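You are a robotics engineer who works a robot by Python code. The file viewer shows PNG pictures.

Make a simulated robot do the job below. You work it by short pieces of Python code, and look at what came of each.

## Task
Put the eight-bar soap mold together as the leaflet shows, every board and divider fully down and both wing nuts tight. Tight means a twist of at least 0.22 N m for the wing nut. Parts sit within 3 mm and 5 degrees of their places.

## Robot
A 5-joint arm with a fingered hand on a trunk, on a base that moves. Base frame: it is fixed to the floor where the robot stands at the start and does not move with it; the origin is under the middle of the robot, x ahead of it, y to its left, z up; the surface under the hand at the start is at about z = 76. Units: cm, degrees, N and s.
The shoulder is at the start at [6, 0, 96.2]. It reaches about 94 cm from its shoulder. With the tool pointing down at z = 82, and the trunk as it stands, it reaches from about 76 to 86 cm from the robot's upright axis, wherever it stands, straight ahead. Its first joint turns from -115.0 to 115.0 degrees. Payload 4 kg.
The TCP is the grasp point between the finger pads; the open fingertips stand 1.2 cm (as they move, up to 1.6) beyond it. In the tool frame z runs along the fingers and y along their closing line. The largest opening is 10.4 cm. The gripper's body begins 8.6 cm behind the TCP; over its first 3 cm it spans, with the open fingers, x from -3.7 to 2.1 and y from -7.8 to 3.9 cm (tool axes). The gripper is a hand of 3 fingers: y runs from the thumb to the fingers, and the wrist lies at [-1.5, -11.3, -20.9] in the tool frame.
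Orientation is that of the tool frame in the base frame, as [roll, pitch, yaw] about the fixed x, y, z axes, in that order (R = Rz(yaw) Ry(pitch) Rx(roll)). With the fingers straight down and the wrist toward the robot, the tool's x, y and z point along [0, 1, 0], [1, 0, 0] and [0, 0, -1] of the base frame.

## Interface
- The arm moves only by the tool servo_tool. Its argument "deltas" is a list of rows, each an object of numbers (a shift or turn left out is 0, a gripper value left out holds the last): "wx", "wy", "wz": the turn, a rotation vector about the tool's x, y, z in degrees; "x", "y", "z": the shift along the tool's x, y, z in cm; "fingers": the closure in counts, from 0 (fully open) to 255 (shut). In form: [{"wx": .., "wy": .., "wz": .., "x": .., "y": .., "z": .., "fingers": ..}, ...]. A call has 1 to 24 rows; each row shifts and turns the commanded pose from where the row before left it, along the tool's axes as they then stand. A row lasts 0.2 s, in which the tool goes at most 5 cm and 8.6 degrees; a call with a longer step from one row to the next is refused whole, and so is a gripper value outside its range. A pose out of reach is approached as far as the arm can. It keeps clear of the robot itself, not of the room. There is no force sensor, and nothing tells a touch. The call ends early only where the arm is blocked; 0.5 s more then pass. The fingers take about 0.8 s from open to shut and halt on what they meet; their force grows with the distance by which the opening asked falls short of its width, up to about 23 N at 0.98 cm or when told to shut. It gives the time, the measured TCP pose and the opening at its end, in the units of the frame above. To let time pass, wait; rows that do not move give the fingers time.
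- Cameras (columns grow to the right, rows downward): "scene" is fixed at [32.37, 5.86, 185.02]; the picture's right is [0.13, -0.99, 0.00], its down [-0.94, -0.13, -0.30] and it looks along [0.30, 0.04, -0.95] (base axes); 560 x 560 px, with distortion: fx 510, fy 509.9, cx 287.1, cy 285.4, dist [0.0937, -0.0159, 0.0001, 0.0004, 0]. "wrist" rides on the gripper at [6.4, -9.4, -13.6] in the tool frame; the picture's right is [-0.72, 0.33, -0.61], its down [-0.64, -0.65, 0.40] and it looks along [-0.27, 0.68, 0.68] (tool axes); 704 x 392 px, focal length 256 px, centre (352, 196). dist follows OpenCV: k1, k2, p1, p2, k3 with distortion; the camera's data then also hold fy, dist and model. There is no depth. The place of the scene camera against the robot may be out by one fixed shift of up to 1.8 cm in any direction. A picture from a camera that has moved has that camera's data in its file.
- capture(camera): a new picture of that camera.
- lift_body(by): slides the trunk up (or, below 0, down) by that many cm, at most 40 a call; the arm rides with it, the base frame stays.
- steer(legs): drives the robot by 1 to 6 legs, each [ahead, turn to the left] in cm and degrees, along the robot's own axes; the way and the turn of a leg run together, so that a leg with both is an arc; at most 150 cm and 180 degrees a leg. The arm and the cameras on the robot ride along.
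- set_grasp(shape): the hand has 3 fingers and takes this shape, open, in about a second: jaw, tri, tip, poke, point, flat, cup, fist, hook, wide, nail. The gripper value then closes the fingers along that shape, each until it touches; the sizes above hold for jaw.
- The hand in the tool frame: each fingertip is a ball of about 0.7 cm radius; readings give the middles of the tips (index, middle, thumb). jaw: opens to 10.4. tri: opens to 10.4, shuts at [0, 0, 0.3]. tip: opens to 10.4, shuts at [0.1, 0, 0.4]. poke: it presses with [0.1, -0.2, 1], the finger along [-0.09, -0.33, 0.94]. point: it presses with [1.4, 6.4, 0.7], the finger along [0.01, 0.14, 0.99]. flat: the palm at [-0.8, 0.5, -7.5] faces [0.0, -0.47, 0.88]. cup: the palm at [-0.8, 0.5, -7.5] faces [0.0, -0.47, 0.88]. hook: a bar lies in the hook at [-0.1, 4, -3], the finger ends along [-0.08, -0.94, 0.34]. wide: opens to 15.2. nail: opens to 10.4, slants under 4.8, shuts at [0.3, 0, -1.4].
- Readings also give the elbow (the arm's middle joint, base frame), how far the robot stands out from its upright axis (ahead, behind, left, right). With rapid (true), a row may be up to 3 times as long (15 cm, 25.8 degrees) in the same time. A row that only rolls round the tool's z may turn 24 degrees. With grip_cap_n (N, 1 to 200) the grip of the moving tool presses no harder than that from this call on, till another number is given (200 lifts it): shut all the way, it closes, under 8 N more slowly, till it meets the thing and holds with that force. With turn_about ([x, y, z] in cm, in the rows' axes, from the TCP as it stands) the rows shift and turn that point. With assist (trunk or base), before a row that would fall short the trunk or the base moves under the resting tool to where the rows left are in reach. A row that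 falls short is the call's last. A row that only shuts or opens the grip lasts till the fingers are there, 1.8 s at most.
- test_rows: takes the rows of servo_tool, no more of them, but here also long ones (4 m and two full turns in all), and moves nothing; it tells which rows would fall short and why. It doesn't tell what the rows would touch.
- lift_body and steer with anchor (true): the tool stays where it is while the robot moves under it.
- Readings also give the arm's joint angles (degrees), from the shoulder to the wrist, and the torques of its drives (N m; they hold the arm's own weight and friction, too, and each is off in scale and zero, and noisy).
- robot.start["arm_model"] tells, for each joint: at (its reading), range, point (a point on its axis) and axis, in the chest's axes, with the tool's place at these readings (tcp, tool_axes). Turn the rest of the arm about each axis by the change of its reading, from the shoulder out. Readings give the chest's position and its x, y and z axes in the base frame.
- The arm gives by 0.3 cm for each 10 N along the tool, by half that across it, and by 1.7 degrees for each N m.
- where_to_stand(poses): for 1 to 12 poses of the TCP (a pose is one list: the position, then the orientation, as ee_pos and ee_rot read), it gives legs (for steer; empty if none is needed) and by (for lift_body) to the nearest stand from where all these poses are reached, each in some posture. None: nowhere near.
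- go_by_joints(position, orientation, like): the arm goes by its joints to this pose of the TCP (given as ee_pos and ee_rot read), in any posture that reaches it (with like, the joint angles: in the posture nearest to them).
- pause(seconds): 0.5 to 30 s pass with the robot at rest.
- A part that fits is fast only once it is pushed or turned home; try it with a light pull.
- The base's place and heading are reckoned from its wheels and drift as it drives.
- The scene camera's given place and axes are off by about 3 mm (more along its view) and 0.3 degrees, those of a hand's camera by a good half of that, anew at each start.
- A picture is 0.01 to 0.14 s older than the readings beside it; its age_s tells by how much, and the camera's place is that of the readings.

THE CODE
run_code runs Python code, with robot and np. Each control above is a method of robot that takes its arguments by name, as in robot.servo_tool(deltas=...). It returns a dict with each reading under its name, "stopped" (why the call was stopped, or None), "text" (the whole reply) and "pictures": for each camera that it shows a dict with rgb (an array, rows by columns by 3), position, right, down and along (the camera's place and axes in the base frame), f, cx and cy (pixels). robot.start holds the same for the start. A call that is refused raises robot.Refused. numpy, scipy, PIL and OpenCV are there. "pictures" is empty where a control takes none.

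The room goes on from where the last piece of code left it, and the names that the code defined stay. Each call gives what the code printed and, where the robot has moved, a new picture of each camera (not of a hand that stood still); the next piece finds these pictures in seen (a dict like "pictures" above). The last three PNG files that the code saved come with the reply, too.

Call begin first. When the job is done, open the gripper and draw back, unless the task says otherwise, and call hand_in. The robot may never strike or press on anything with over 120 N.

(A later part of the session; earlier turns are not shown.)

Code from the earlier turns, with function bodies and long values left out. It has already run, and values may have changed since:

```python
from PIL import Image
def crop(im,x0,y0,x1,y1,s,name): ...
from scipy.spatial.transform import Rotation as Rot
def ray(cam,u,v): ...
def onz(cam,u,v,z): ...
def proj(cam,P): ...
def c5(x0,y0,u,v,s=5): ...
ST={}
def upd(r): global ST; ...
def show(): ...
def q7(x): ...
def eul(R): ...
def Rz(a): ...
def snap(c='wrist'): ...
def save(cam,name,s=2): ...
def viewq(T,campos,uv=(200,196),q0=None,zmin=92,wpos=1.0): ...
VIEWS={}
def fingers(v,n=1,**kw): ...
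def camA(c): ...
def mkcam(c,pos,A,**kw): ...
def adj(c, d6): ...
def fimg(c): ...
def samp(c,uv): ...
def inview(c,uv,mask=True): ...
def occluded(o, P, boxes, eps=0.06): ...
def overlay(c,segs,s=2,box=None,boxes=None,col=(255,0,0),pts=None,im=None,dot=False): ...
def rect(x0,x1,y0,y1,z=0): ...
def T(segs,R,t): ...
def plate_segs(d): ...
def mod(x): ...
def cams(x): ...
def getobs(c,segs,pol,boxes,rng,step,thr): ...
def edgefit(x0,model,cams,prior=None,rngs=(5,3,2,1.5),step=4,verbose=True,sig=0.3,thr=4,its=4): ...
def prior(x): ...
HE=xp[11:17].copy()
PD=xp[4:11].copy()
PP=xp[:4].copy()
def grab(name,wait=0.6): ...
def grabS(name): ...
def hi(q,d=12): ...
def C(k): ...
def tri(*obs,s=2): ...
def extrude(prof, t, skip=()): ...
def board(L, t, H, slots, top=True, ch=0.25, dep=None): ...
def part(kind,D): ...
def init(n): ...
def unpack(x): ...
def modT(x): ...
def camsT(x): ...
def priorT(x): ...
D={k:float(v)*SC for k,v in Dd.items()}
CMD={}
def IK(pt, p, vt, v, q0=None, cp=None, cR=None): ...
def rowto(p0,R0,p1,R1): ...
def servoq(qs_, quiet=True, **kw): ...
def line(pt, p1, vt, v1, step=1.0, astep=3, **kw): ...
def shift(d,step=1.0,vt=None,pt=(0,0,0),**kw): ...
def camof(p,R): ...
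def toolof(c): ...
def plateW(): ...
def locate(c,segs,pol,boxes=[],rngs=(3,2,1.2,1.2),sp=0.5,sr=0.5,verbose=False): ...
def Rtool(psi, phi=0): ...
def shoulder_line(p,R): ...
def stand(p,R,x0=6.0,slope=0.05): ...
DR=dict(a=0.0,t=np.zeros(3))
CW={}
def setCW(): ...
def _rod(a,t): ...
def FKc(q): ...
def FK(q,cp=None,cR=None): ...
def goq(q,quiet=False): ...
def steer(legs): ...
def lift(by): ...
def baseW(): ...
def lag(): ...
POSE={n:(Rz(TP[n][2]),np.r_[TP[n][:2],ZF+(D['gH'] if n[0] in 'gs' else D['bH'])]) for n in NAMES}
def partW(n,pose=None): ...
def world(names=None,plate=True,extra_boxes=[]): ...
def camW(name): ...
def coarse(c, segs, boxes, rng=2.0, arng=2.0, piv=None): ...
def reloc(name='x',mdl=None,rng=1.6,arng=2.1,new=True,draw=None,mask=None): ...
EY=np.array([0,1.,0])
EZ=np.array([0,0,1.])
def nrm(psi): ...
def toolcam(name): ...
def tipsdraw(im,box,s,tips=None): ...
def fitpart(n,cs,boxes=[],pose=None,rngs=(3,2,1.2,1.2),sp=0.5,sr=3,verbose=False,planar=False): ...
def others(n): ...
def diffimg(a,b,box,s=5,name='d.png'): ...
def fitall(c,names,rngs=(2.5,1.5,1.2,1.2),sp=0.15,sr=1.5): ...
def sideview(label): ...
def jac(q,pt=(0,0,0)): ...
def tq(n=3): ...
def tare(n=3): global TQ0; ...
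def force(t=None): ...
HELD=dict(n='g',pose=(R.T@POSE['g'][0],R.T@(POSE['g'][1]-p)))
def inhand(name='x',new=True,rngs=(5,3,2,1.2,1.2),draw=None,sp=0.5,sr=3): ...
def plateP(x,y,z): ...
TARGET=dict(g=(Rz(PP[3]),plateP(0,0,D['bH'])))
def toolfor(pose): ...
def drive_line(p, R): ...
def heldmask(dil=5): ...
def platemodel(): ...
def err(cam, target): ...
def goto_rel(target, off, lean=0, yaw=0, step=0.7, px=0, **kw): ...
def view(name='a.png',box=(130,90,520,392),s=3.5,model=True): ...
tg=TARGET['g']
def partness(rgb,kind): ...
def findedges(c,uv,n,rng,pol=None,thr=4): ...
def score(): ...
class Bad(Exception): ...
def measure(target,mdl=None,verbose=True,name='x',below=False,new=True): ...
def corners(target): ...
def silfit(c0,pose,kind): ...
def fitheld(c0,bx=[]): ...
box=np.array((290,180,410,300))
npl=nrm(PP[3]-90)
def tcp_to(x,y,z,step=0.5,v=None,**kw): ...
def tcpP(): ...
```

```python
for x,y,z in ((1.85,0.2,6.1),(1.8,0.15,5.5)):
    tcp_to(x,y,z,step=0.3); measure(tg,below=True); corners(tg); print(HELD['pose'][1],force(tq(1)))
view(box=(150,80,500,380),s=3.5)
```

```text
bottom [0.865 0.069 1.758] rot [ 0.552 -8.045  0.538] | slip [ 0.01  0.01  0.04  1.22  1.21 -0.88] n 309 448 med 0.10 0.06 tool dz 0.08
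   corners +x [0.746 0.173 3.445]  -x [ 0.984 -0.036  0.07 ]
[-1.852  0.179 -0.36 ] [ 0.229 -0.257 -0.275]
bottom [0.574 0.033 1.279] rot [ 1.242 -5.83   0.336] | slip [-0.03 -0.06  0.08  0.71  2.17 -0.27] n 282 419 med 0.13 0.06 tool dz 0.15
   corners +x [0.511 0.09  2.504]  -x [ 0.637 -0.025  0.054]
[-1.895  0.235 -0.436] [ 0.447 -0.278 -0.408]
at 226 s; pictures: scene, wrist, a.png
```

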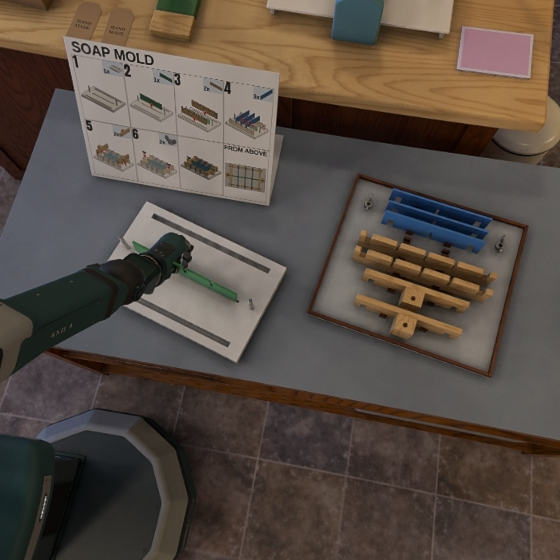

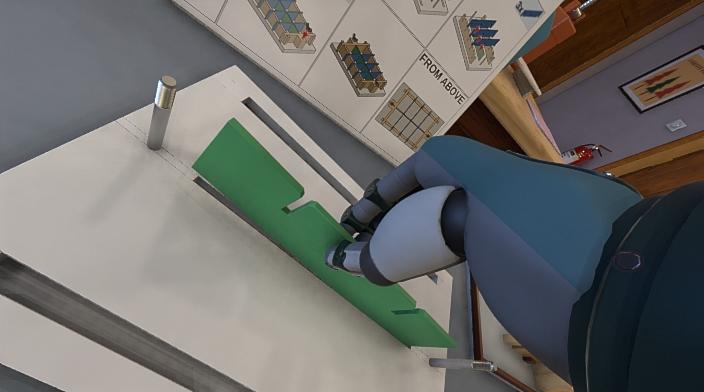

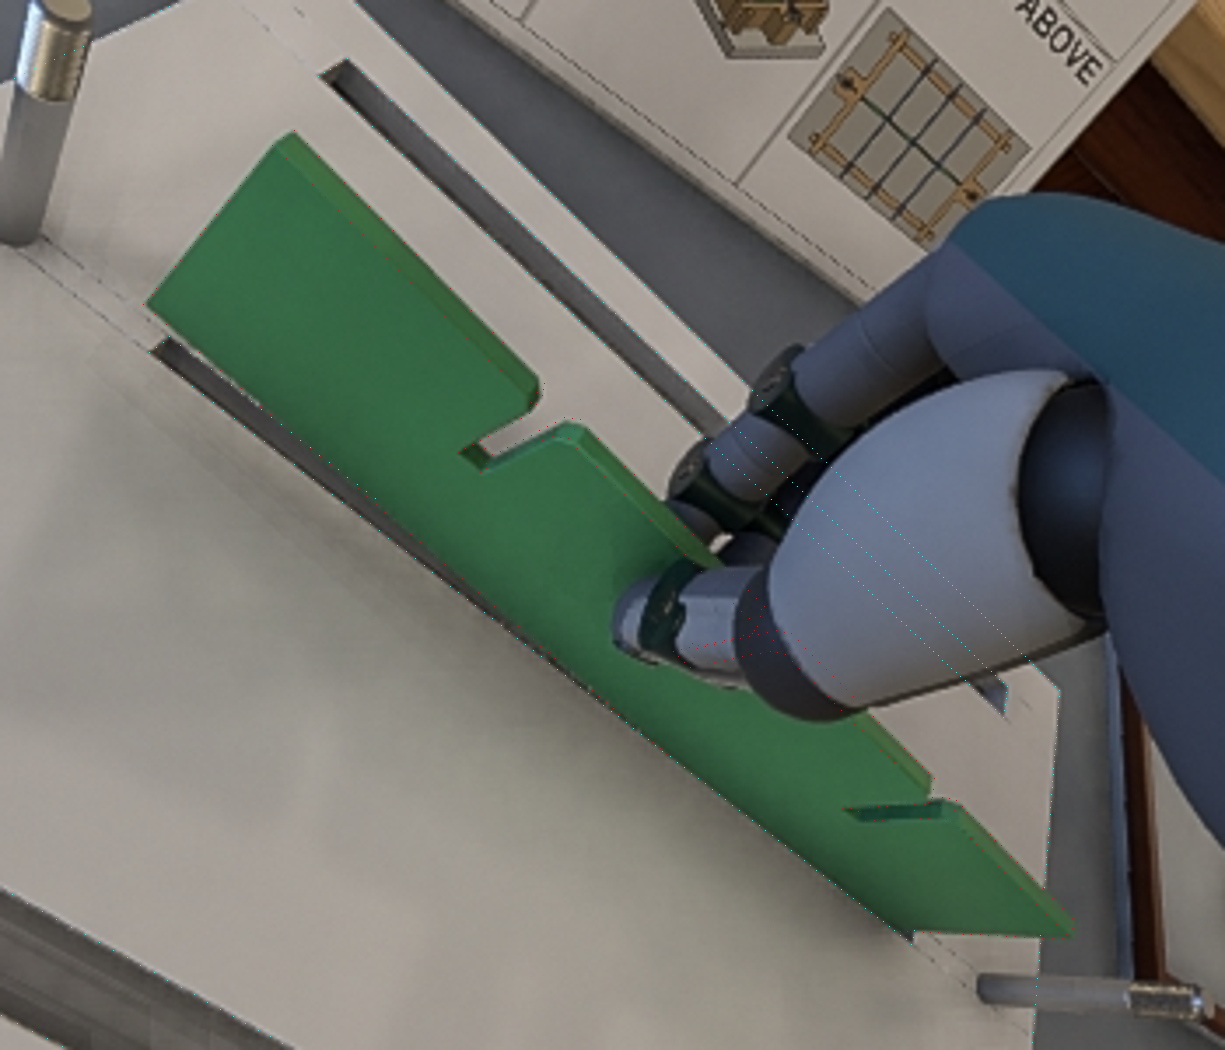

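```python
for x,y,z in ((1.45,0.15,5.2),(1.45,0.15,4.85)):
    tcp_to(x,y,z,step=0.2); measure(tg,below=True); corners(tg); print(HELD['pose'][1],force(tq(1)))
view(box=(150,80,500,380),s=3.5)
```

```text
bottom [0.108 0.025 0.987] rot [ 0.991 -4.405  0.295] | slip [ 0.02  0.01  0.02 -0.24  1.26  0.05] n 280 395 med 0.12 0.06 tool dz 0.14
   corners +x [0.073 0.08  1.913]  -x [ 0.144 -0.029  0.061]
[-1.883  0.23  -0.461] [ 0.524 -0.296 -0.423]
bottom [0.016 0.067 0.656] rot [ 1.116 -2.965  0.293] | slip [ 0.04 -0.01  0.04  0.14  1.44  0.01] n 245 388 med 0.18 0.06 tool dz 0.12
   corners +x [0.    0.122 1.28 ]  -x [0.033 0.011 0.032]
[-1.851  0.244 -0.508] [ 0.619 -0.28  -0.736]
at 230 s; pictures: scene, wrist, a.png
```

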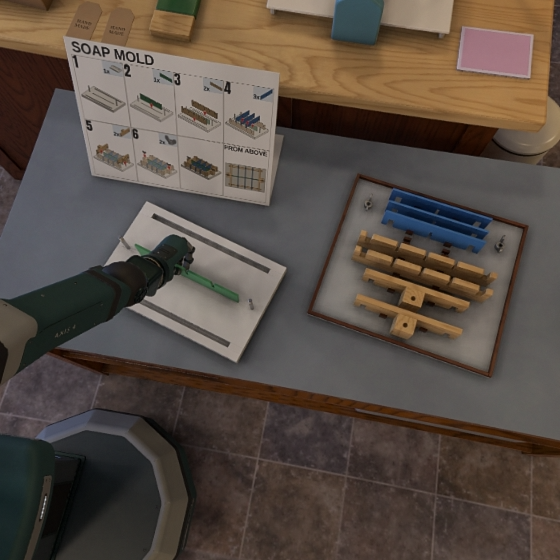

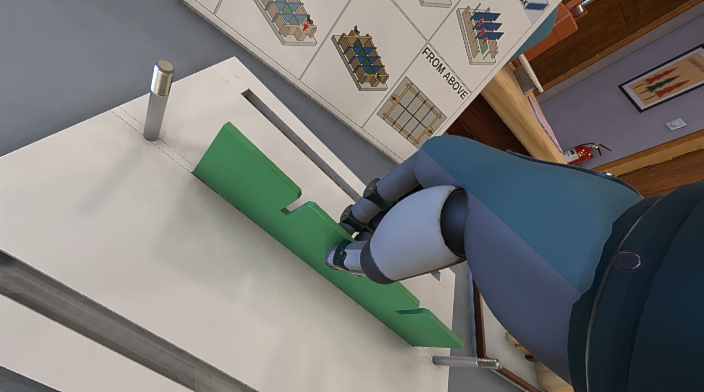

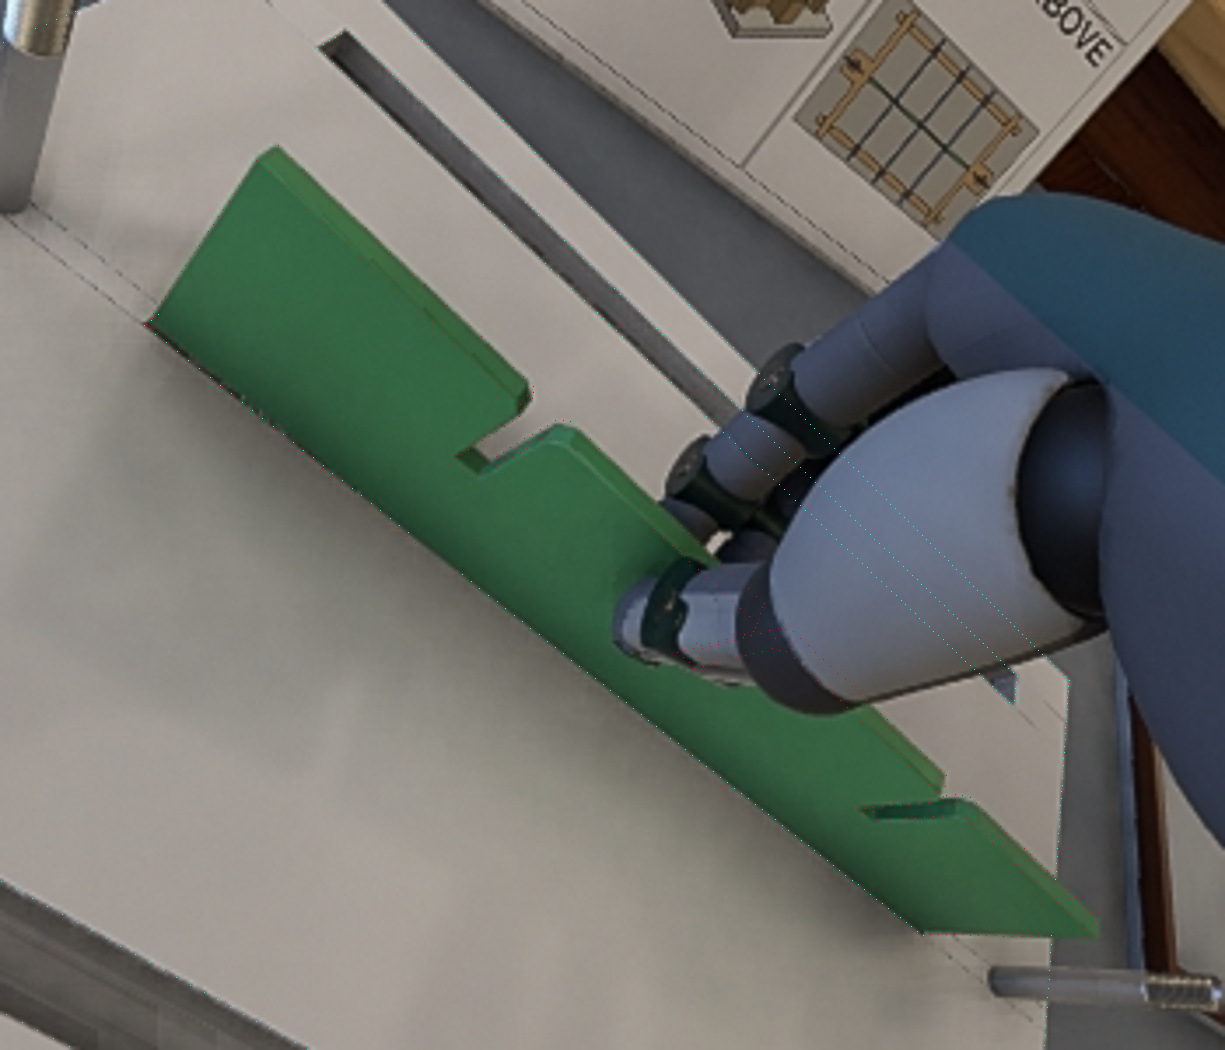

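```python
for x,y,z in ((1.55,0.12,4.5),(1.7,0.12,4.1),(1.75,0.12,3.9)):
    tcp_to(x,y,z,step=0.2); measure(tg,below=True); corners(tg); F=force(tq(1)); print(HELD['pose'][1],F)
    if F[2]>5: break
view(box=(150,80,500,380),s=3.5)
```

```text
bottom [ 0.001 -0.025  0.376] rot [ 0.716 -1.511  0.076] | slip [ 0.04  0.03  0.09 -0.4   1.5  -0.26] n 239 381 med 0.14 0.06 tool dz 0.11
   corners +x [-0.003 -0.011  0.694]  -x [ 0.006 -0.039  0.058]
[-1.821  0.212 -0.598] [ 0.582  0.005 -0.643]
bottom [-0.016 -0.011  0.099] rot [ 0.41  -0.121  0.209] | slip [ 0.02 -0.01  0.07 -0.28  1.4   0.08] n 246 385 med 0.15 0.06 tool dz 0.16
   corners +x [-0.016  0.032  0.124]  -x [-0.016 -0.055  0.073]
[-1.806  0.218 -0.67 ] [ 0.632 -0.329 -0.423]
bottom [-0.007 -0.015  0.069] rot [0.436 0.082 0.094] | slip [ 0.   -0.02  0.04  0.16  0.26 -0.11] n 240 381 med 0.14 0.06 tool dz 0.29
   corners +x [-0.007  0.005  0.052]  -x [-0.007 -0.035  0.087]
[-1.806  0.235 -0.714] [ 0.061 -1.061  3.808]
at 235 s; pictures: scene, wrist, a.png
```

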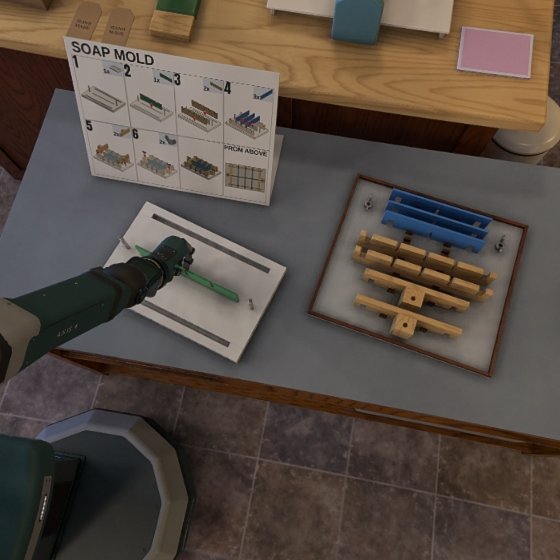

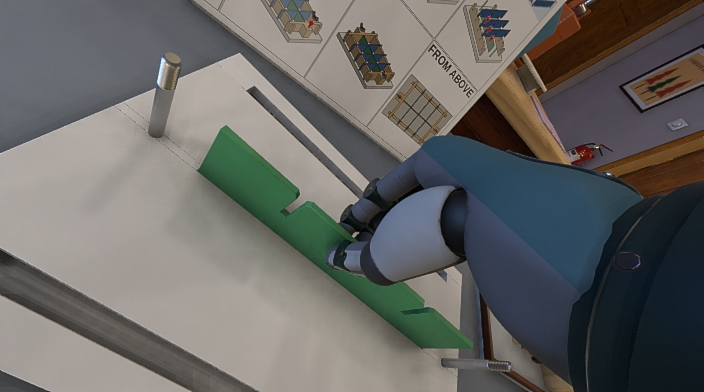

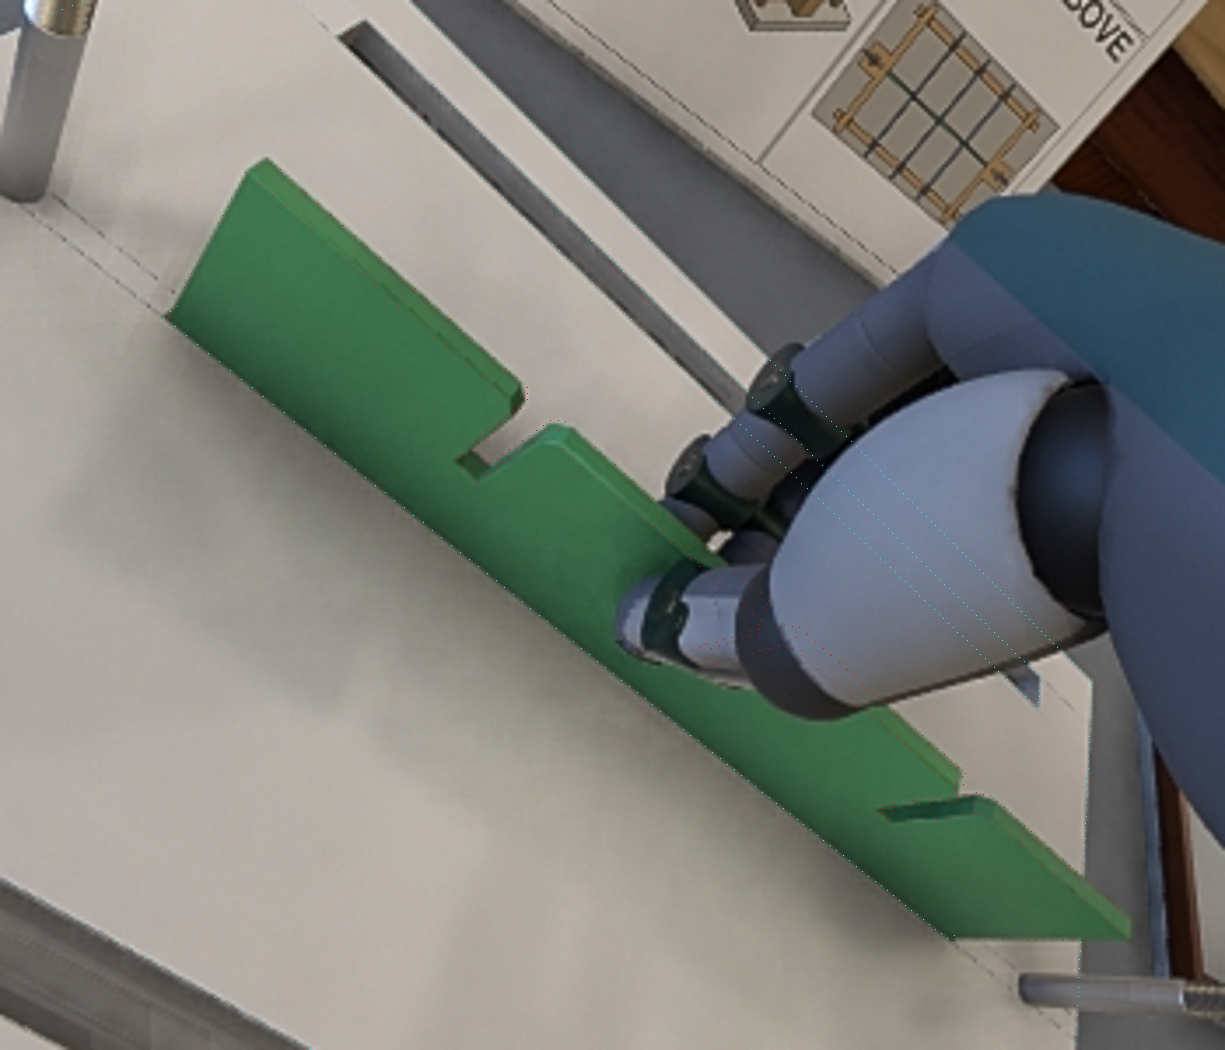

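```python
tcp_to(1.8,0.1,4.1)
fingers(225,2,grip_cap_n=200); measure(tg,below=True); corners(tg)
def patch(c): return c['rgb'][190:290,310:400].astype(float)
def watch(n=4,dt=0.7):
    ps=[]
    for i in range(n):
        c=grab('w',dt); ps.append(patch(c)); print('  ',ST['w'],ST['tips'].round(2).tolist(),'dimg %.2f'%(np.abs(ps[-1]-ps[max(0,len(ps)-2)]).mean()))
    return ps[-1]
ims=[watch(2)]
tcp_to(1.8,0.0,3.6)
for val,cap in ((250,200),(255,5),(255,9)):
    print(val,cap); fingers(225,2,grip_cap_n=200); fingers(val,3,grip_cap_n=cap); ims.append(watch(5))
fingers(225,2,grip_cap_n=200)
Image.fromarray(np.hstack(ims).astype(np.uint8)).resize((1440,400),Image.BICUBIC).save('a.png')
```

```text
bottom [0.038 0.01  0.058] rot [ 0.143 -0.069  0.168] | slip [-0.12  0.12  0.01 -0.39 -0.1   0.04] n 239 378 med 0.15 0.05 tool dz 0.07
   corners +x [0.038 0.045 0.072]  -x [ 0.038 -0.026  0.043]
   1.05 [[0.59, 1.32, 0.38], [-1.04, 1.41, 0.44], [0.03, -1.35, 0.37]] dimg 0.00
   1.05 [[0.59, 1.32, 0.38], [-1.04, 1.41, 0.44], [0.03, -1.35, 0.37]] dimg 5.97
250 200
   0.59 [[0.53, 0.81, 0.32], [-0.98, 0.91, 0.29], [0.12, -0.74, 0.19]] dimg 0.00
   0.64 [[0.62, 0.81, 0.34], [-0.98, 0.91, 0.29], [0.12, -0.74, 0.19]] dimg 4.07
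   0.73 [[0.73, 0.77, 0.28], [-0.98, 0.91, 0.29], [0.12, -0.74, 0.19]] dimg 8.91
   0.52 [[0.65, 0.79, 0.41], [-0.98, 0.91, 0.29], [0.12, -0.74, 0.19]] dimg 8.57
   0.39 [[0.65, 0.79, 0.41], [-1.1, 0.91, 0.38], [0.12, -0.74, 0.19]] dimg 3.83
255 5
   0.35 [[0.62, 0.73, 0.47], [-1.09, 0.68, 0.48], [0.03, -0.93, 0.19]] dimg 0.00
   0.35 [[0.62, 0.73, 0.47], [-1.09, 0.68, 0.48], [0.03, -0.93, 0.19]] dimg 1.87
   0.35 [[0.62, 0.73, 0.47], [-1.09, 0.68, 0.48], [0.03, -0.93, 0.19]] dimg 0.94
   0.44 [[0.62, 0.73, 0.47], [-1.11, 0.68, 0.3], [0.16, -0.93, 0.21]] dimg 7.79
   0.44 [[0.62, 0.73, 0.47], [-1.11, 0.68, 0.3], [0.16, -0.93, 0.21]] dimg 3.35
255 9
   0.3 [[0.73, 0.55, 0.43], [-1.06, 0.7, 0.31], [0.12, -0.89, 0.21]] dimg 0.00
   0.3 [[0.73, 0.55, 0.43], [-1.06, 0.7, 0.31], [0.12, -0.89, 0.21]] dimg 9.01
   0.3 [[0.73, 0.55, 0.43], [-1.06, 0.7, 0.31], [0.12, -0.89, 0.21]] dimg 11.19
   0.3 [[0.73, 0.55, 0.43], [-1.06, 0.7, 0.31], [0.12, -0.89, 0.21]] dimg 1.17
   0.21 [[0.73, 0.55, 0.43], [-1.06, 0.7, 0.31], [0.12, -0.89, 0.21]] dimg 8.52
at 258 s; pictures: scene, wrist, a.png
```

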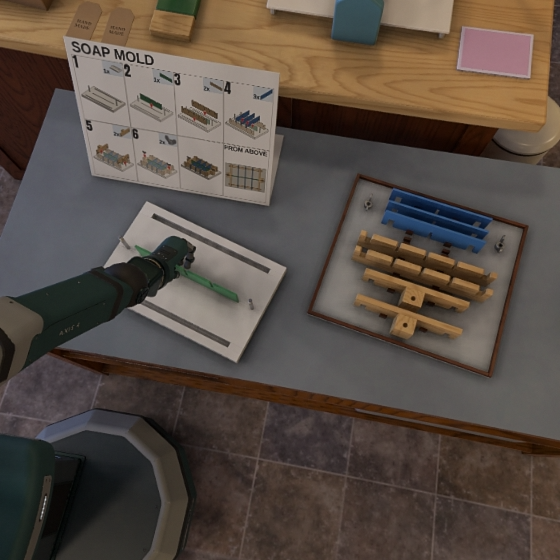

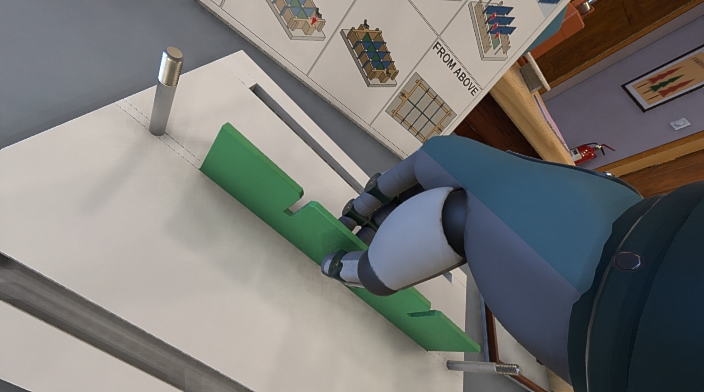

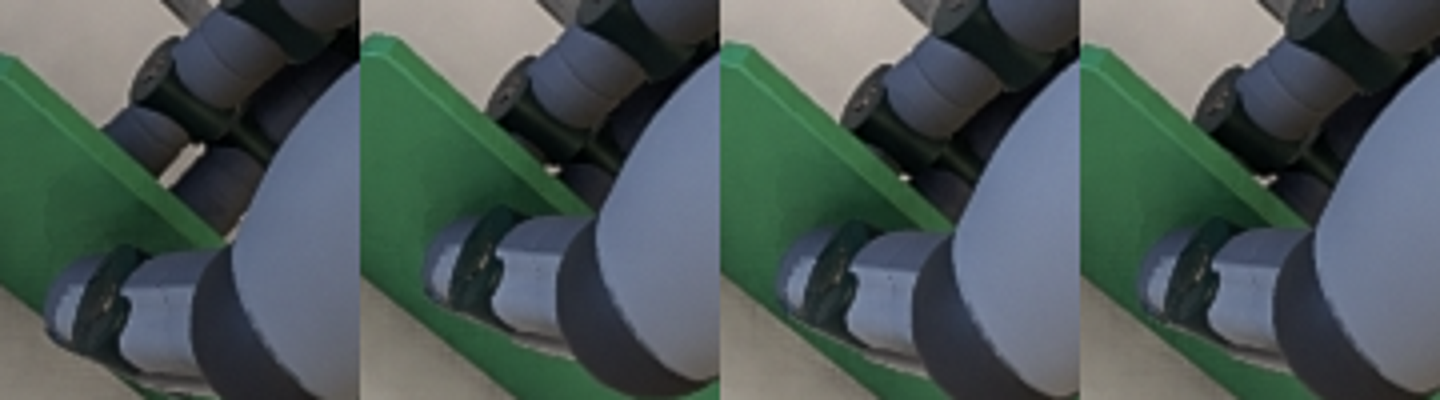

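```python
tcp_to(1.8,0,8,step=1); tcp_to(1.8,0,17,step=2.5)
HELD={}; POSE['g']=(TARGET['g'][0],TARGET['g'][1]+[0,0,0.05]); INPLATE=['g']
c=reloc(mdl=platemodel(),rng=0); pose,x=fitpart('g',[dict(c,kind='g')],[platemodel()[2][-1]]); print('green',x)
def pickpose(n,gx,depth,phi=0):
    R,t=POSE[n]; psi=np.degrees(np.arctan2(R[1,0],R[0,0]))-90
    return t+R@[gx,0,-depth],Rtool(psi,phi),nrm(psi)
p,R,nv=pickpose('s1',2.0,1.1); d,r=drive_line(p,R); print(d,r)
line([0,0,0],[60,CMD['p'][1],96],EZ,-EZ,step=2.5)
steer([[d,0]])
fingers(205,2)
line([0,0,0],p+[0,0,10],EY,nv,step=2.5)
TRAY=['e2','e1','s2','s1','b1','b2','b3']
c=reloc(mdl=world(TRAY+INPLATE),draw='a.png'); print(drive_line(p,R))
```

```text
reloc coarse None dp [-0.004  0.096  0.115] drot [0.166 0.24  0.299] n 600 med 0.07 base (array([ 8.52 , 60.289]), np.float64(-92.4620870223629))
green [ 0.033  0.005  0.029 -0.776  0.08  -0.028]
57.49463391510836 63.90415201165944
t 265.8 p [57.51, -24.13, 95.85] rot [-179.8, 0.0, 67.0] w 1.36 q [-68.9, 19.4, 0.0, 110.4, 0.0, 13.4, 0.2] tq [0.08, -15.27, 0.17, -6.6, 0.02, -0.58, -0.05] base [5.83, 2.02, -91.9] chest [5.74, 2.11, 105.87] stopped None
reloc coarse [ 0.15 -0.    0.2 ] dp [-0.165  0.066 -0.072] drot [ 0.1    0.349 -0.345] n 1092 med 0.147 base (array([5.908, 2.903]), np.float64(-92.8706215546837))
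(np.float64(0.017314266766602415), np.float64(64.0943407735865))
at 270 s; pictures: scene, wrist, a.png
```

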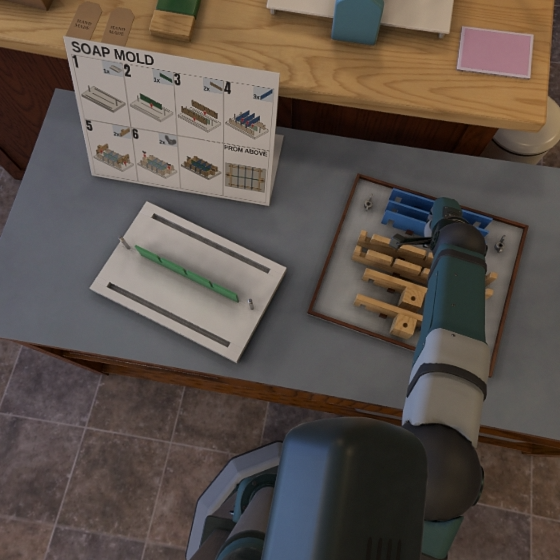

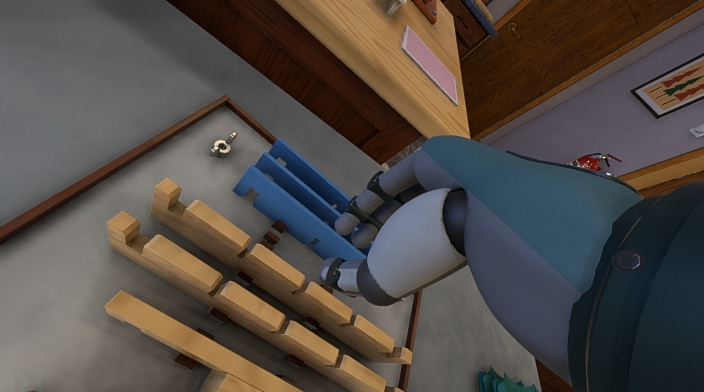

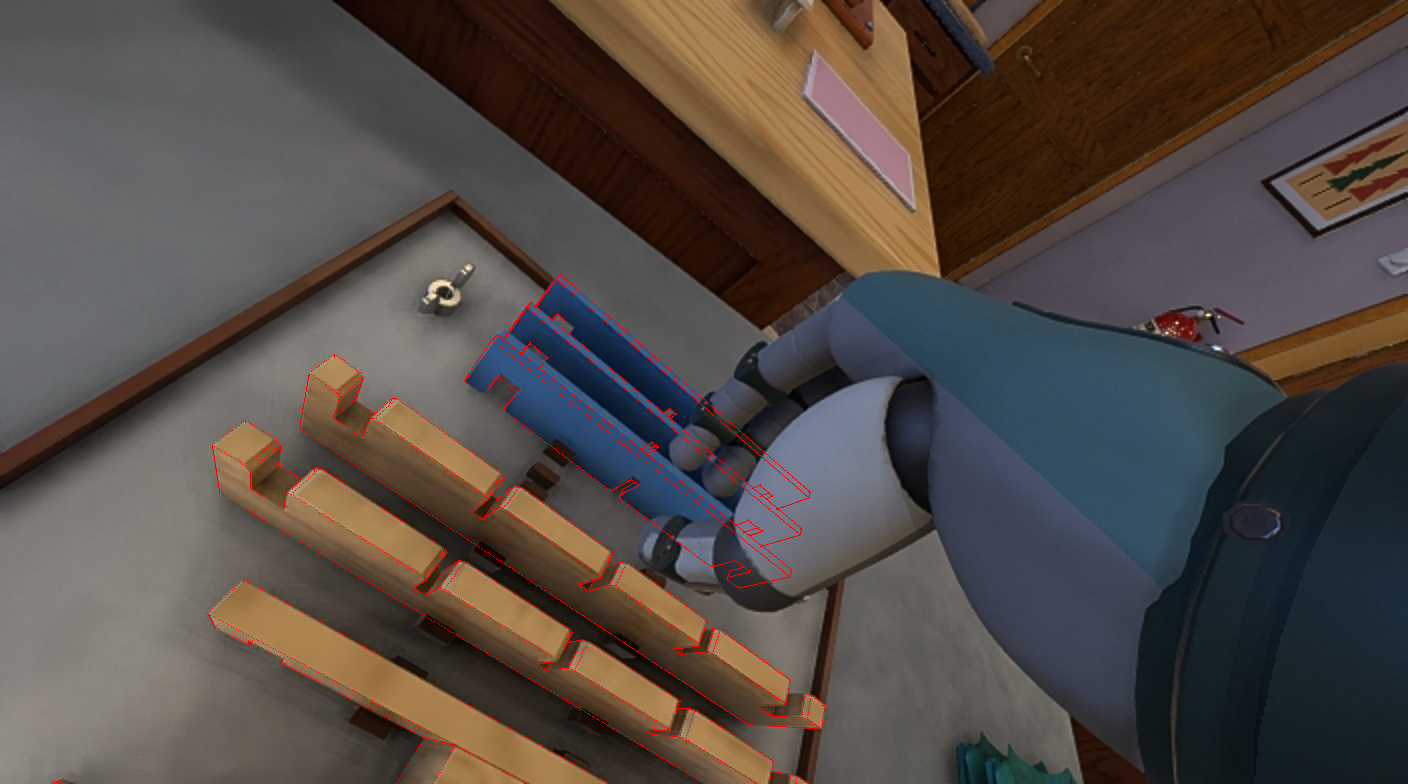

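```python
def approach(p,nv,mdl,hs=(1.5,0.8,0.3,0),lim=4):
    line([0,0,0],p+[0,0,3.3],EY,nv,step=2); c=reloc(mdl=mdl,rng=0)
    line([0,0,0],p+[0,0,2.4],EY,nv,step=0.5); tare(2)
    for h in hs:
        line([0,0,0],p+[0,0,h],EY,nv,step=0.5); F=force(tq(1)); print(h,F)
        if np.linalg.norm(F)>lim: raise Bad('contact')
    return c
def take(n,cap,up=(1.6,7)):
    global HELD
    fingers(255,3,grip_cap_n=cap); print('w',ST['w'],ST['tips'].tolist(),force(tq(1)))
    p,R=FK(CMD['q']); HELD=dict(n=n,pose=(R.T@POSE[n][0],R.T@(POSE[n][1]-p)))
    shift([0,0,up[0]],vt=EY,step=0.4); F=force(tq(1)); print('w',ST['w'],F)
    if np.linalg.norm(F)>6: raise Bad('stuck')
    shift([0,0,up[1]],vt=EY,step=1); del POSE[n]; TRAY.remove(n); held()
def held(new=True,draw=None):
    if new: grab('x',0.5)
    pose,x,r=fitheld(toolcam('x')); HELD['pose']=pose
    p,R=FK(CMD['q']); Rb=R@pose[0]; yaw=np.degrees(np.arctan2(Rb[1,0],Rb[0,0]))
    print('held slip',x.round(2),'t',pose[1],'lean,tilt,yaw',eul(Rb).round(2),'n',len(r),'med %.2f'%np.median(np.abs(r)),'w',ST['w'])
    if draw:
        s,b=partW(HELD['n'],pose); overlay(toolcam('x'),s,3,box=(110,50,560,392),boxes=b,dot=True).save(draw)
fingers(225,2); fingers(210,2); print(ST['w'])
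mdl=world(['e2','e1','s2','s1','b2','b3'])
c=approach(p,nv,mdl)
take('s1',12)
for i in range(3): upd(robot.pause(seconds=1.5)); held(draw='a.png')
```

```text
1.58
reloc coarse None dp [0.009 0.038 0.081] drot [-0.016  0.323  0.219] n 1099 med 0.16 base (array([5.842, 2.674]), np.float64(-92.65128937467901))
1.5 [ 0.291 -0.051 -0.462]
0.8 [-0.163 -0.032  0.176]
0.3 [ 0.302  0.067 -0.415]
0 [ 0.316 -0.098 -0.208]
w 0.66 [[0.66, 0.99, 0.47], [-1.05, 1.15, 0.43], [-0.03, -1.07, 0.33]] [ 0.384 -0.188 -1.389]
w 0.62 [ 0.188 -0.051 -1.461]
held slip [-0.08 -0.18 -0.05  2.48 -2.61 -0.58] t [-2.078  0.184 -1.054] lean,tilt,yaw [ 2.5  -2.59 77.12] n 512 med 0.15 w 0.62
held slip [ 0.01  0.07 -0.02 -0.91 -0.02 -0.43] t [-2.07   0.118 -1.038] lean,tilt,yaw [ 1.61 -2.6  76.69] n 511 med 0.14 w 0.55
held slip [ 0.   -0.   -0.    0.    0.   -0.01] t [-2.069  0.118 -1.037] lean,tilt,yaw [ 1.61 -2.59 76.68] n 510 med 0.14 w 0.55
held slip [ 0. -0. -0.  0.  0. -0.] t [-2.069  0.119 -1.037] lean,tilt,yaw [ 1.62 -2.59 76.68] n 510 med 0.14 w 0.55
at 293 s; pictures: scene, wrist, a.png
```

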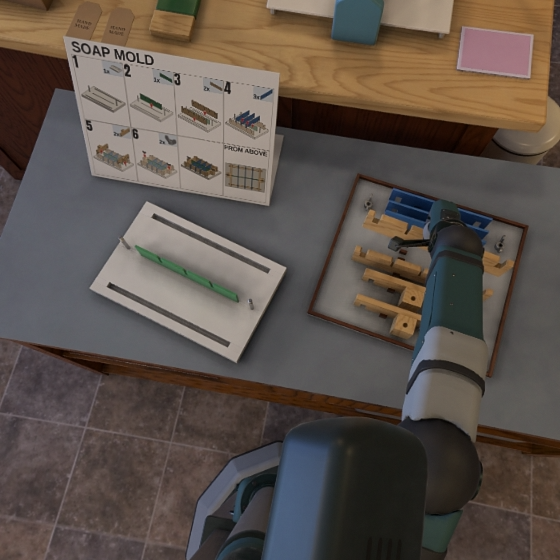

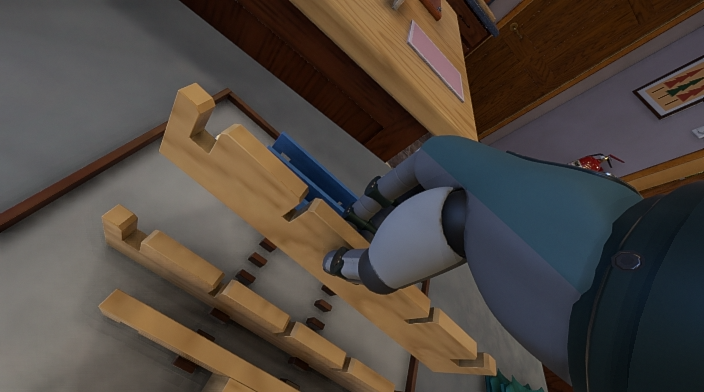

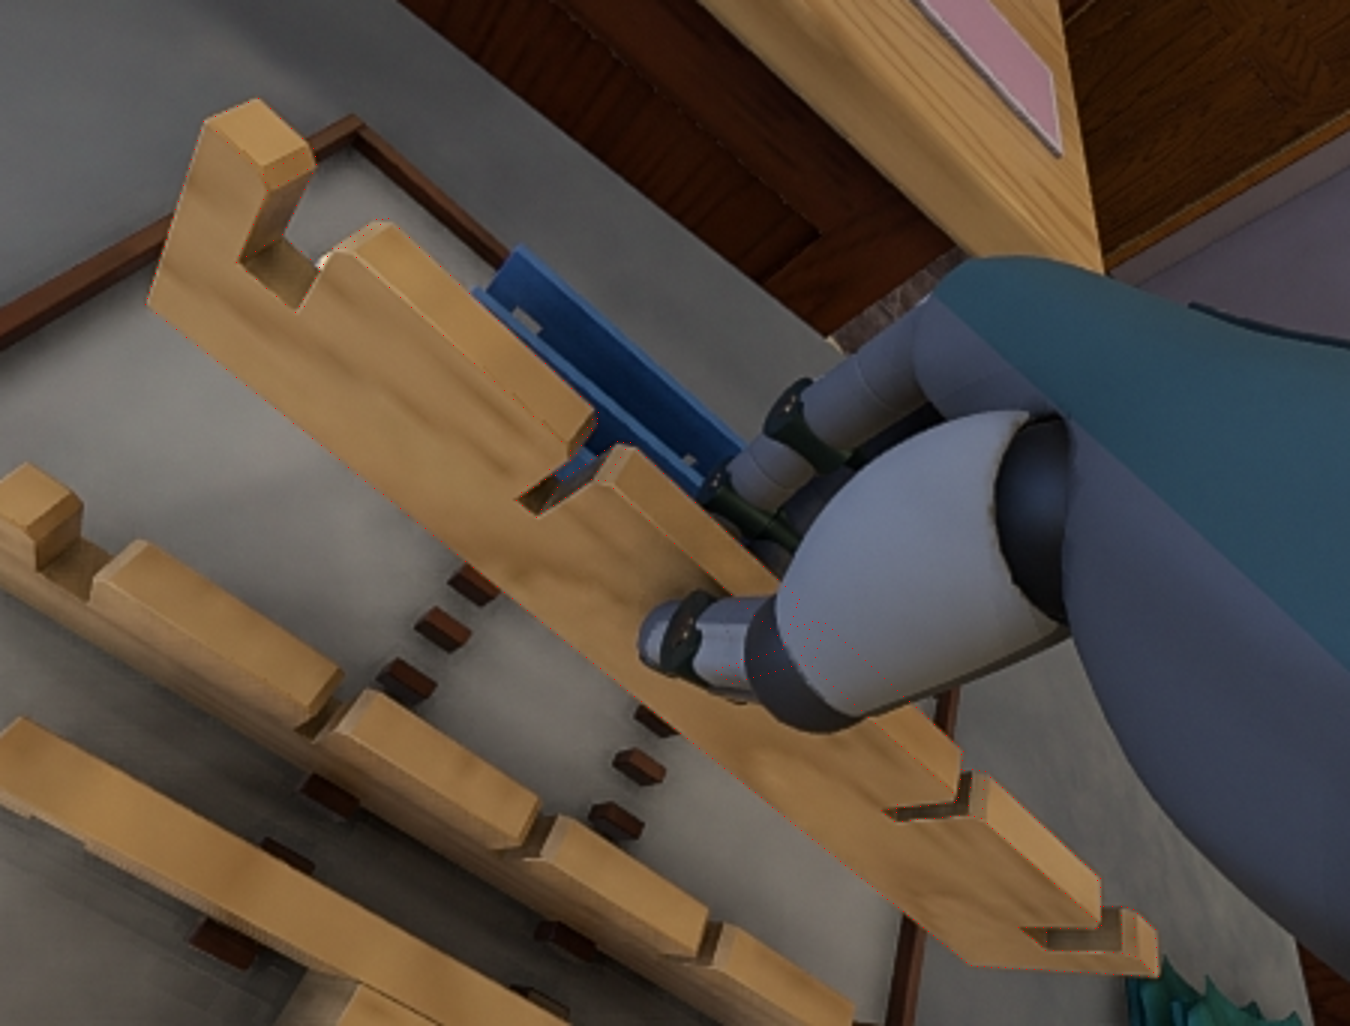

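```python
def Ry(a): return Rot.from_euler('y',a,degrees=True).as_matrix()
def Rx(a): return Rot.from_euler('x',a,degrees=True).as_matrix()
TARGET['s1']=(Rz(PP[3]),plateP(0,-PD[6],D['bH'])); TARGET['s2']=(Rz(PP[3]),plateP(0,PD[6],D['bH']))
def carry(n,tilt):
    global tg
    tg=TARGET[n]; p,R=FK(CMD['q'])
    line([0,0,0],[62,-13.5,97],R.T@EZ,EZ,step=2)
    held(); d,r=drive_line(*toolfor((tg[0]@Ry(tilt),tg[1]))); print(d,r)
    steer([[d,0]]); held(); Rh,th=HELD['pose']
    line(th,tg[1]+[0,0,11],Rh[:,1],tg[0][:,1],step=1.5)
    held(); c=reloc(new=False,mdl=platemodel(),mask=heldmask()); VIEWS['x'].pop('mask')
    measure(tg,new=False); corners(tg); print(drive_line(*toolfor((tg[0]@Ry(tilt),tg[1]))))
carry('s1',-3.5); view(box=(100,50,560,392),s=3)
```

```text
held slip [-0.04  0.02 -0.06 -0.06 -1.63 -0.42] t [-2.108  0.095 -0.974] lean,tilt,yaw [ 1.59 -4.21 76.53] n 521 med 0.16 w 0.54
-54.117803562922354 61.08497223634786
t 298.3 p [63.31, 41.49, 96.78] rot [-179.8, -0.4, 78.8] w 0.49 q [-81.0, 20.5, 0.0, 106.8, 0.0, 15.8, 0.6] tq [-0.55, -16.42, 0.2, -7.44, 0.03, -0.69, -0.02] base [7.15, 56.15, -91.7] chest [7.08, 56.57, 105.86] stopped None
held slip [ 0.03 -0.07 -0.05  0.94  0.58  0.34] t [-2.071  0.163 -0.921] lean,tilt,yaw [ 2.51 -3.65 76.97] n 503 med 0.13 w 0.49
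held slip [-0.01  0.02 -0.03  0.16 -1.21 -0.22] t [-2.082  0.145 -0.892] lean,tilt,yaw [ 0.17 -4.31 70.68] n 382 med 0.20 w 0.49
reloc coarse [-0.45  0.4   0.4 ] dp [ 0.254  0.077 -0.225] drot [-0.343 -0.318 -0.368] n 493 med 0.055 base (array([ 8.451, 57.555]), np.float64(-92.93917423436216))
bottom [ 0.577  0.223 10.459] rot [ 0.116 -4.434 -0.502] | slip [ 0.   -0.   -0.   -0.02  0.   -0.01] n 383 174 med 0.21 0.08 tool dz -0.30
   corners +x [ 0.532  0.093 11.597]  -x [0.621 0.353 9.322]
(np.float64(-0.3608847233922233), np.float64(61.06532554086078))
at 302 s; pictures: scene, wrist, a.png
```

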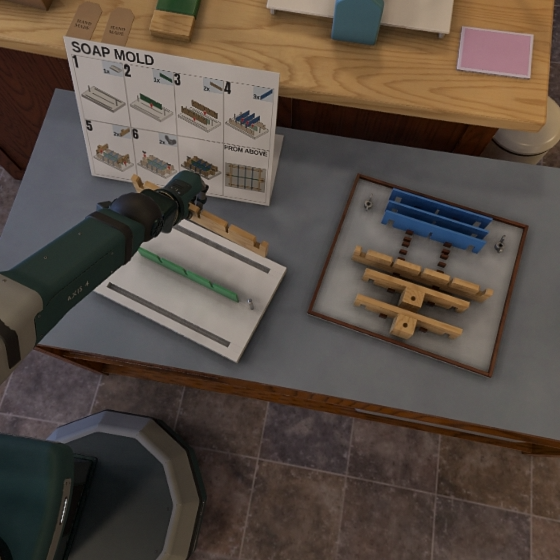

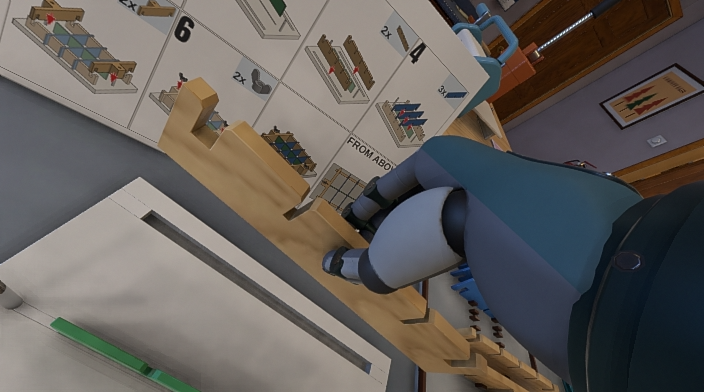

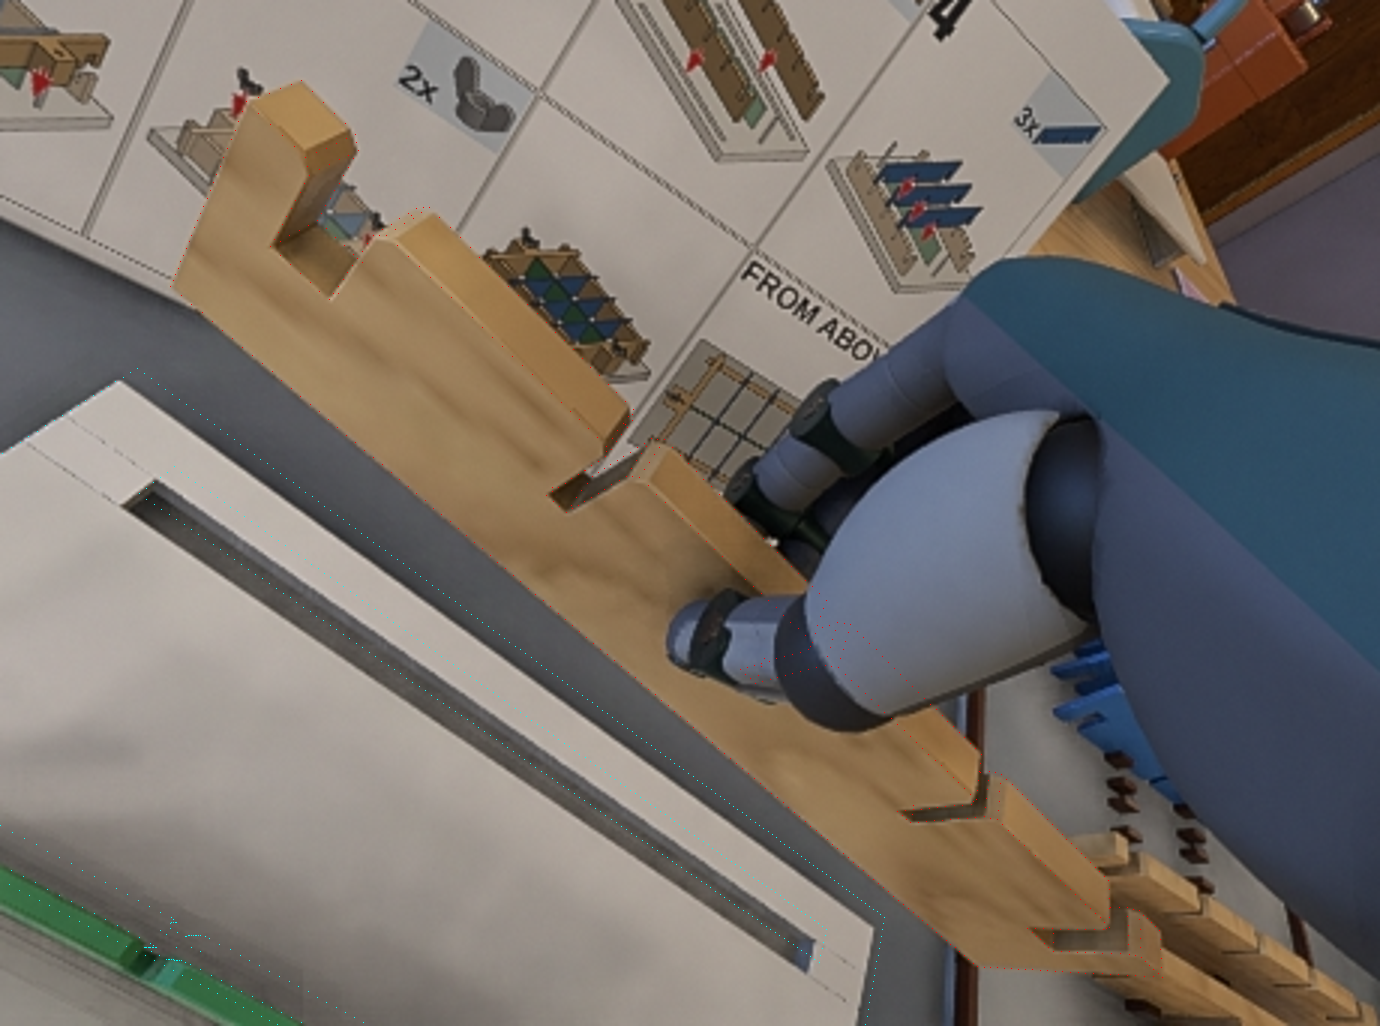

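```python
def setDR(name,c):
    c0=adj(VIEWS[name],HE); rv=np.degrees(Rot.from_matrix(camA(c)@camA(c0).T).as_rotvec()); DR['a']=rv[2]; DR['t']=c['position']-Rz(rv[2])@c0['position']
def reloc(name='x',mdl=None,rng=1.6,arng=2.1,new=True,draw=None,mask=None):
    if new: grab(name)
    segs,pol,boxes=mdl or world()
    c=camW(name); b=None
    if mask is not None: c['mask']=mask
    if rng: c,b=coarse(c,segs,boxes,rng,arng)
    c=locate(c,segs,pol,boxes,rngs=(3,2,1.2,1.2),sp=0.3,sr=0.3)
    r=edgefit.rs[0]
    if draw: overlay(c,segs,2,boxes=boxes).save(draw)
    if len(r)<200 or np.median(np.abs(r))>0.3: overlay(c,segs,2,boxes=boxes).save('bad.png'); raise Bad('reloc %d %.2f'%(len(r),np.median(np.abs(r))))
    p,R=toolof(c); pc,Rc=FK(CMD['q'])
    rv=np.degrees(Rot.from_matrix(R@Rc.T).as_rotvec()); a=rv[2]
    CW['p']=Rz(a)@(CW['p']-pc)+p; CW['R']=Rz(a)@CW['R']; setDR(name,c)
    CMD['p'],CMD['R']=FK(CMD['q'])
    print('reloc coarse',b,'dp',p-pc,'drot',rv,'n',len(r),'med',round(np.median(np.abs(r)),3),'base',baseW()[0],round(baseW()[1],2))
    c.pop('mask',None); return c
def lag():
    pW=Rz(DR['a'])@ST['p']+DR['t']; RW=Rz(DR['a'])@ST['R']
    return pW-CMD['p'],np.degrees(Rot.from_matrix(RW@CMD['R'].T).as_rotvec())
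c=reloc(new=False,mdl=platemodel(),mask=heldmask())
Image.fromarray((partness(fimg(VIEWS['x']),'s')*255).astype(np.uint8)).resize((1408,784)).save('b.png')
c0=toolcam('x'); R0,t0=HELD['pose']
def board(L,t,H,slots,top=True,ch=0.25,dep=None,cv=None):
    cv=D.get('cv',ch*1.5) if cv is None else cv
    zo,zb,sg=(0,-H,-1) if top else (-H,0,1)
    prof=[(-L,zb),(-L,zo)]; boxes=[]; xl=-L
    for c,w in slots:
        prof+=[(c-w/2-ch,zo),(c-w/2,zo+sg*cv),(c-w/2,zo+sg*dep),(c+w/2,zo+sg*dep),(c+w/2,zo+sg*cv),(c+w/2+ch,zo)]
        boxes.append(([xl+(ch*0.3 if xl>-L else 0),-t/2,-H],[c-w/2-ch*0.3,t/2,0])); xl=c+w/2
    boxes.append(([xl+ch*0.3,-t/2,-H],[L,t/2,0]))
    zz=sorted([zb,zo+sg*dep]); boxes.append(([-L,-t/2,zz[0]],[L,t/2,zz[1]]))
    prof+=[(L,zo),(L,zb)]
    return extrude(prof,t),boxes
keys=['gH','st','sw','ew','eo','pitch','dep','ch','cv']; D['cv']=0.3; D0=dict(D)
def m(x):
    for i,k in enumerate(keys): D[k]=D0[k]+x[6+i]
    R=R0@Rot.from_rotvec(np.radians(x[3:6])).as_matrix(); t=t0+R0@x[:3]; s,b=part('s',D)
    return [(T(s,R,t),np.zeros(len(s)),[(R,t,lo,h) for lo,h in b])]
x=np.zeros(15); x[13]=0.1
x=edgefit(x,m,lambda x:[c0],lambda x:np.r_[x[:3]/0.3,x[3:6]/2,x[6:]/0.15],rngs=(3,2,1.5,1.2,1.2),step=2,thr=2.5)
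s,_,b=m(x)[0]; print(x[:6],{k:round(D[k],3) for k in keys},edgefit.sd[6:])
overlay(c0,s,5,box=(140,60,380,280),boxes=b).save('a.png'); Dnew=dict(D); D.update(D0)
```

```text
reloc coarse [-0.3  0.4 -0. ] dp [-0.     0.002 -0.001] drot [-0.349 -0.319 -0.001] n 493 med 0.055 base [ 8.452 57.558] -92.94
n [663] med [0.12]
[-0.01   0.044  0.051 -0.76  -0.051  0.062] {'gH': np.float64(6.048), 'st': np.float64(1.184), 'sw': np.float64(0.598), 'ew': np.float64(1.31), 'eo': np.float64(12.746), 'pitch': np.float64(6.192), 'dep': np.float64(2.502), 'ch': np.float64(0.285), 'cv': np.float64(0.299)} [0.031 0.007 0.012 0.009 0.008 0.009 0.016 0.008 0.015]
at 302 s; pictures: b.png, a.png
```

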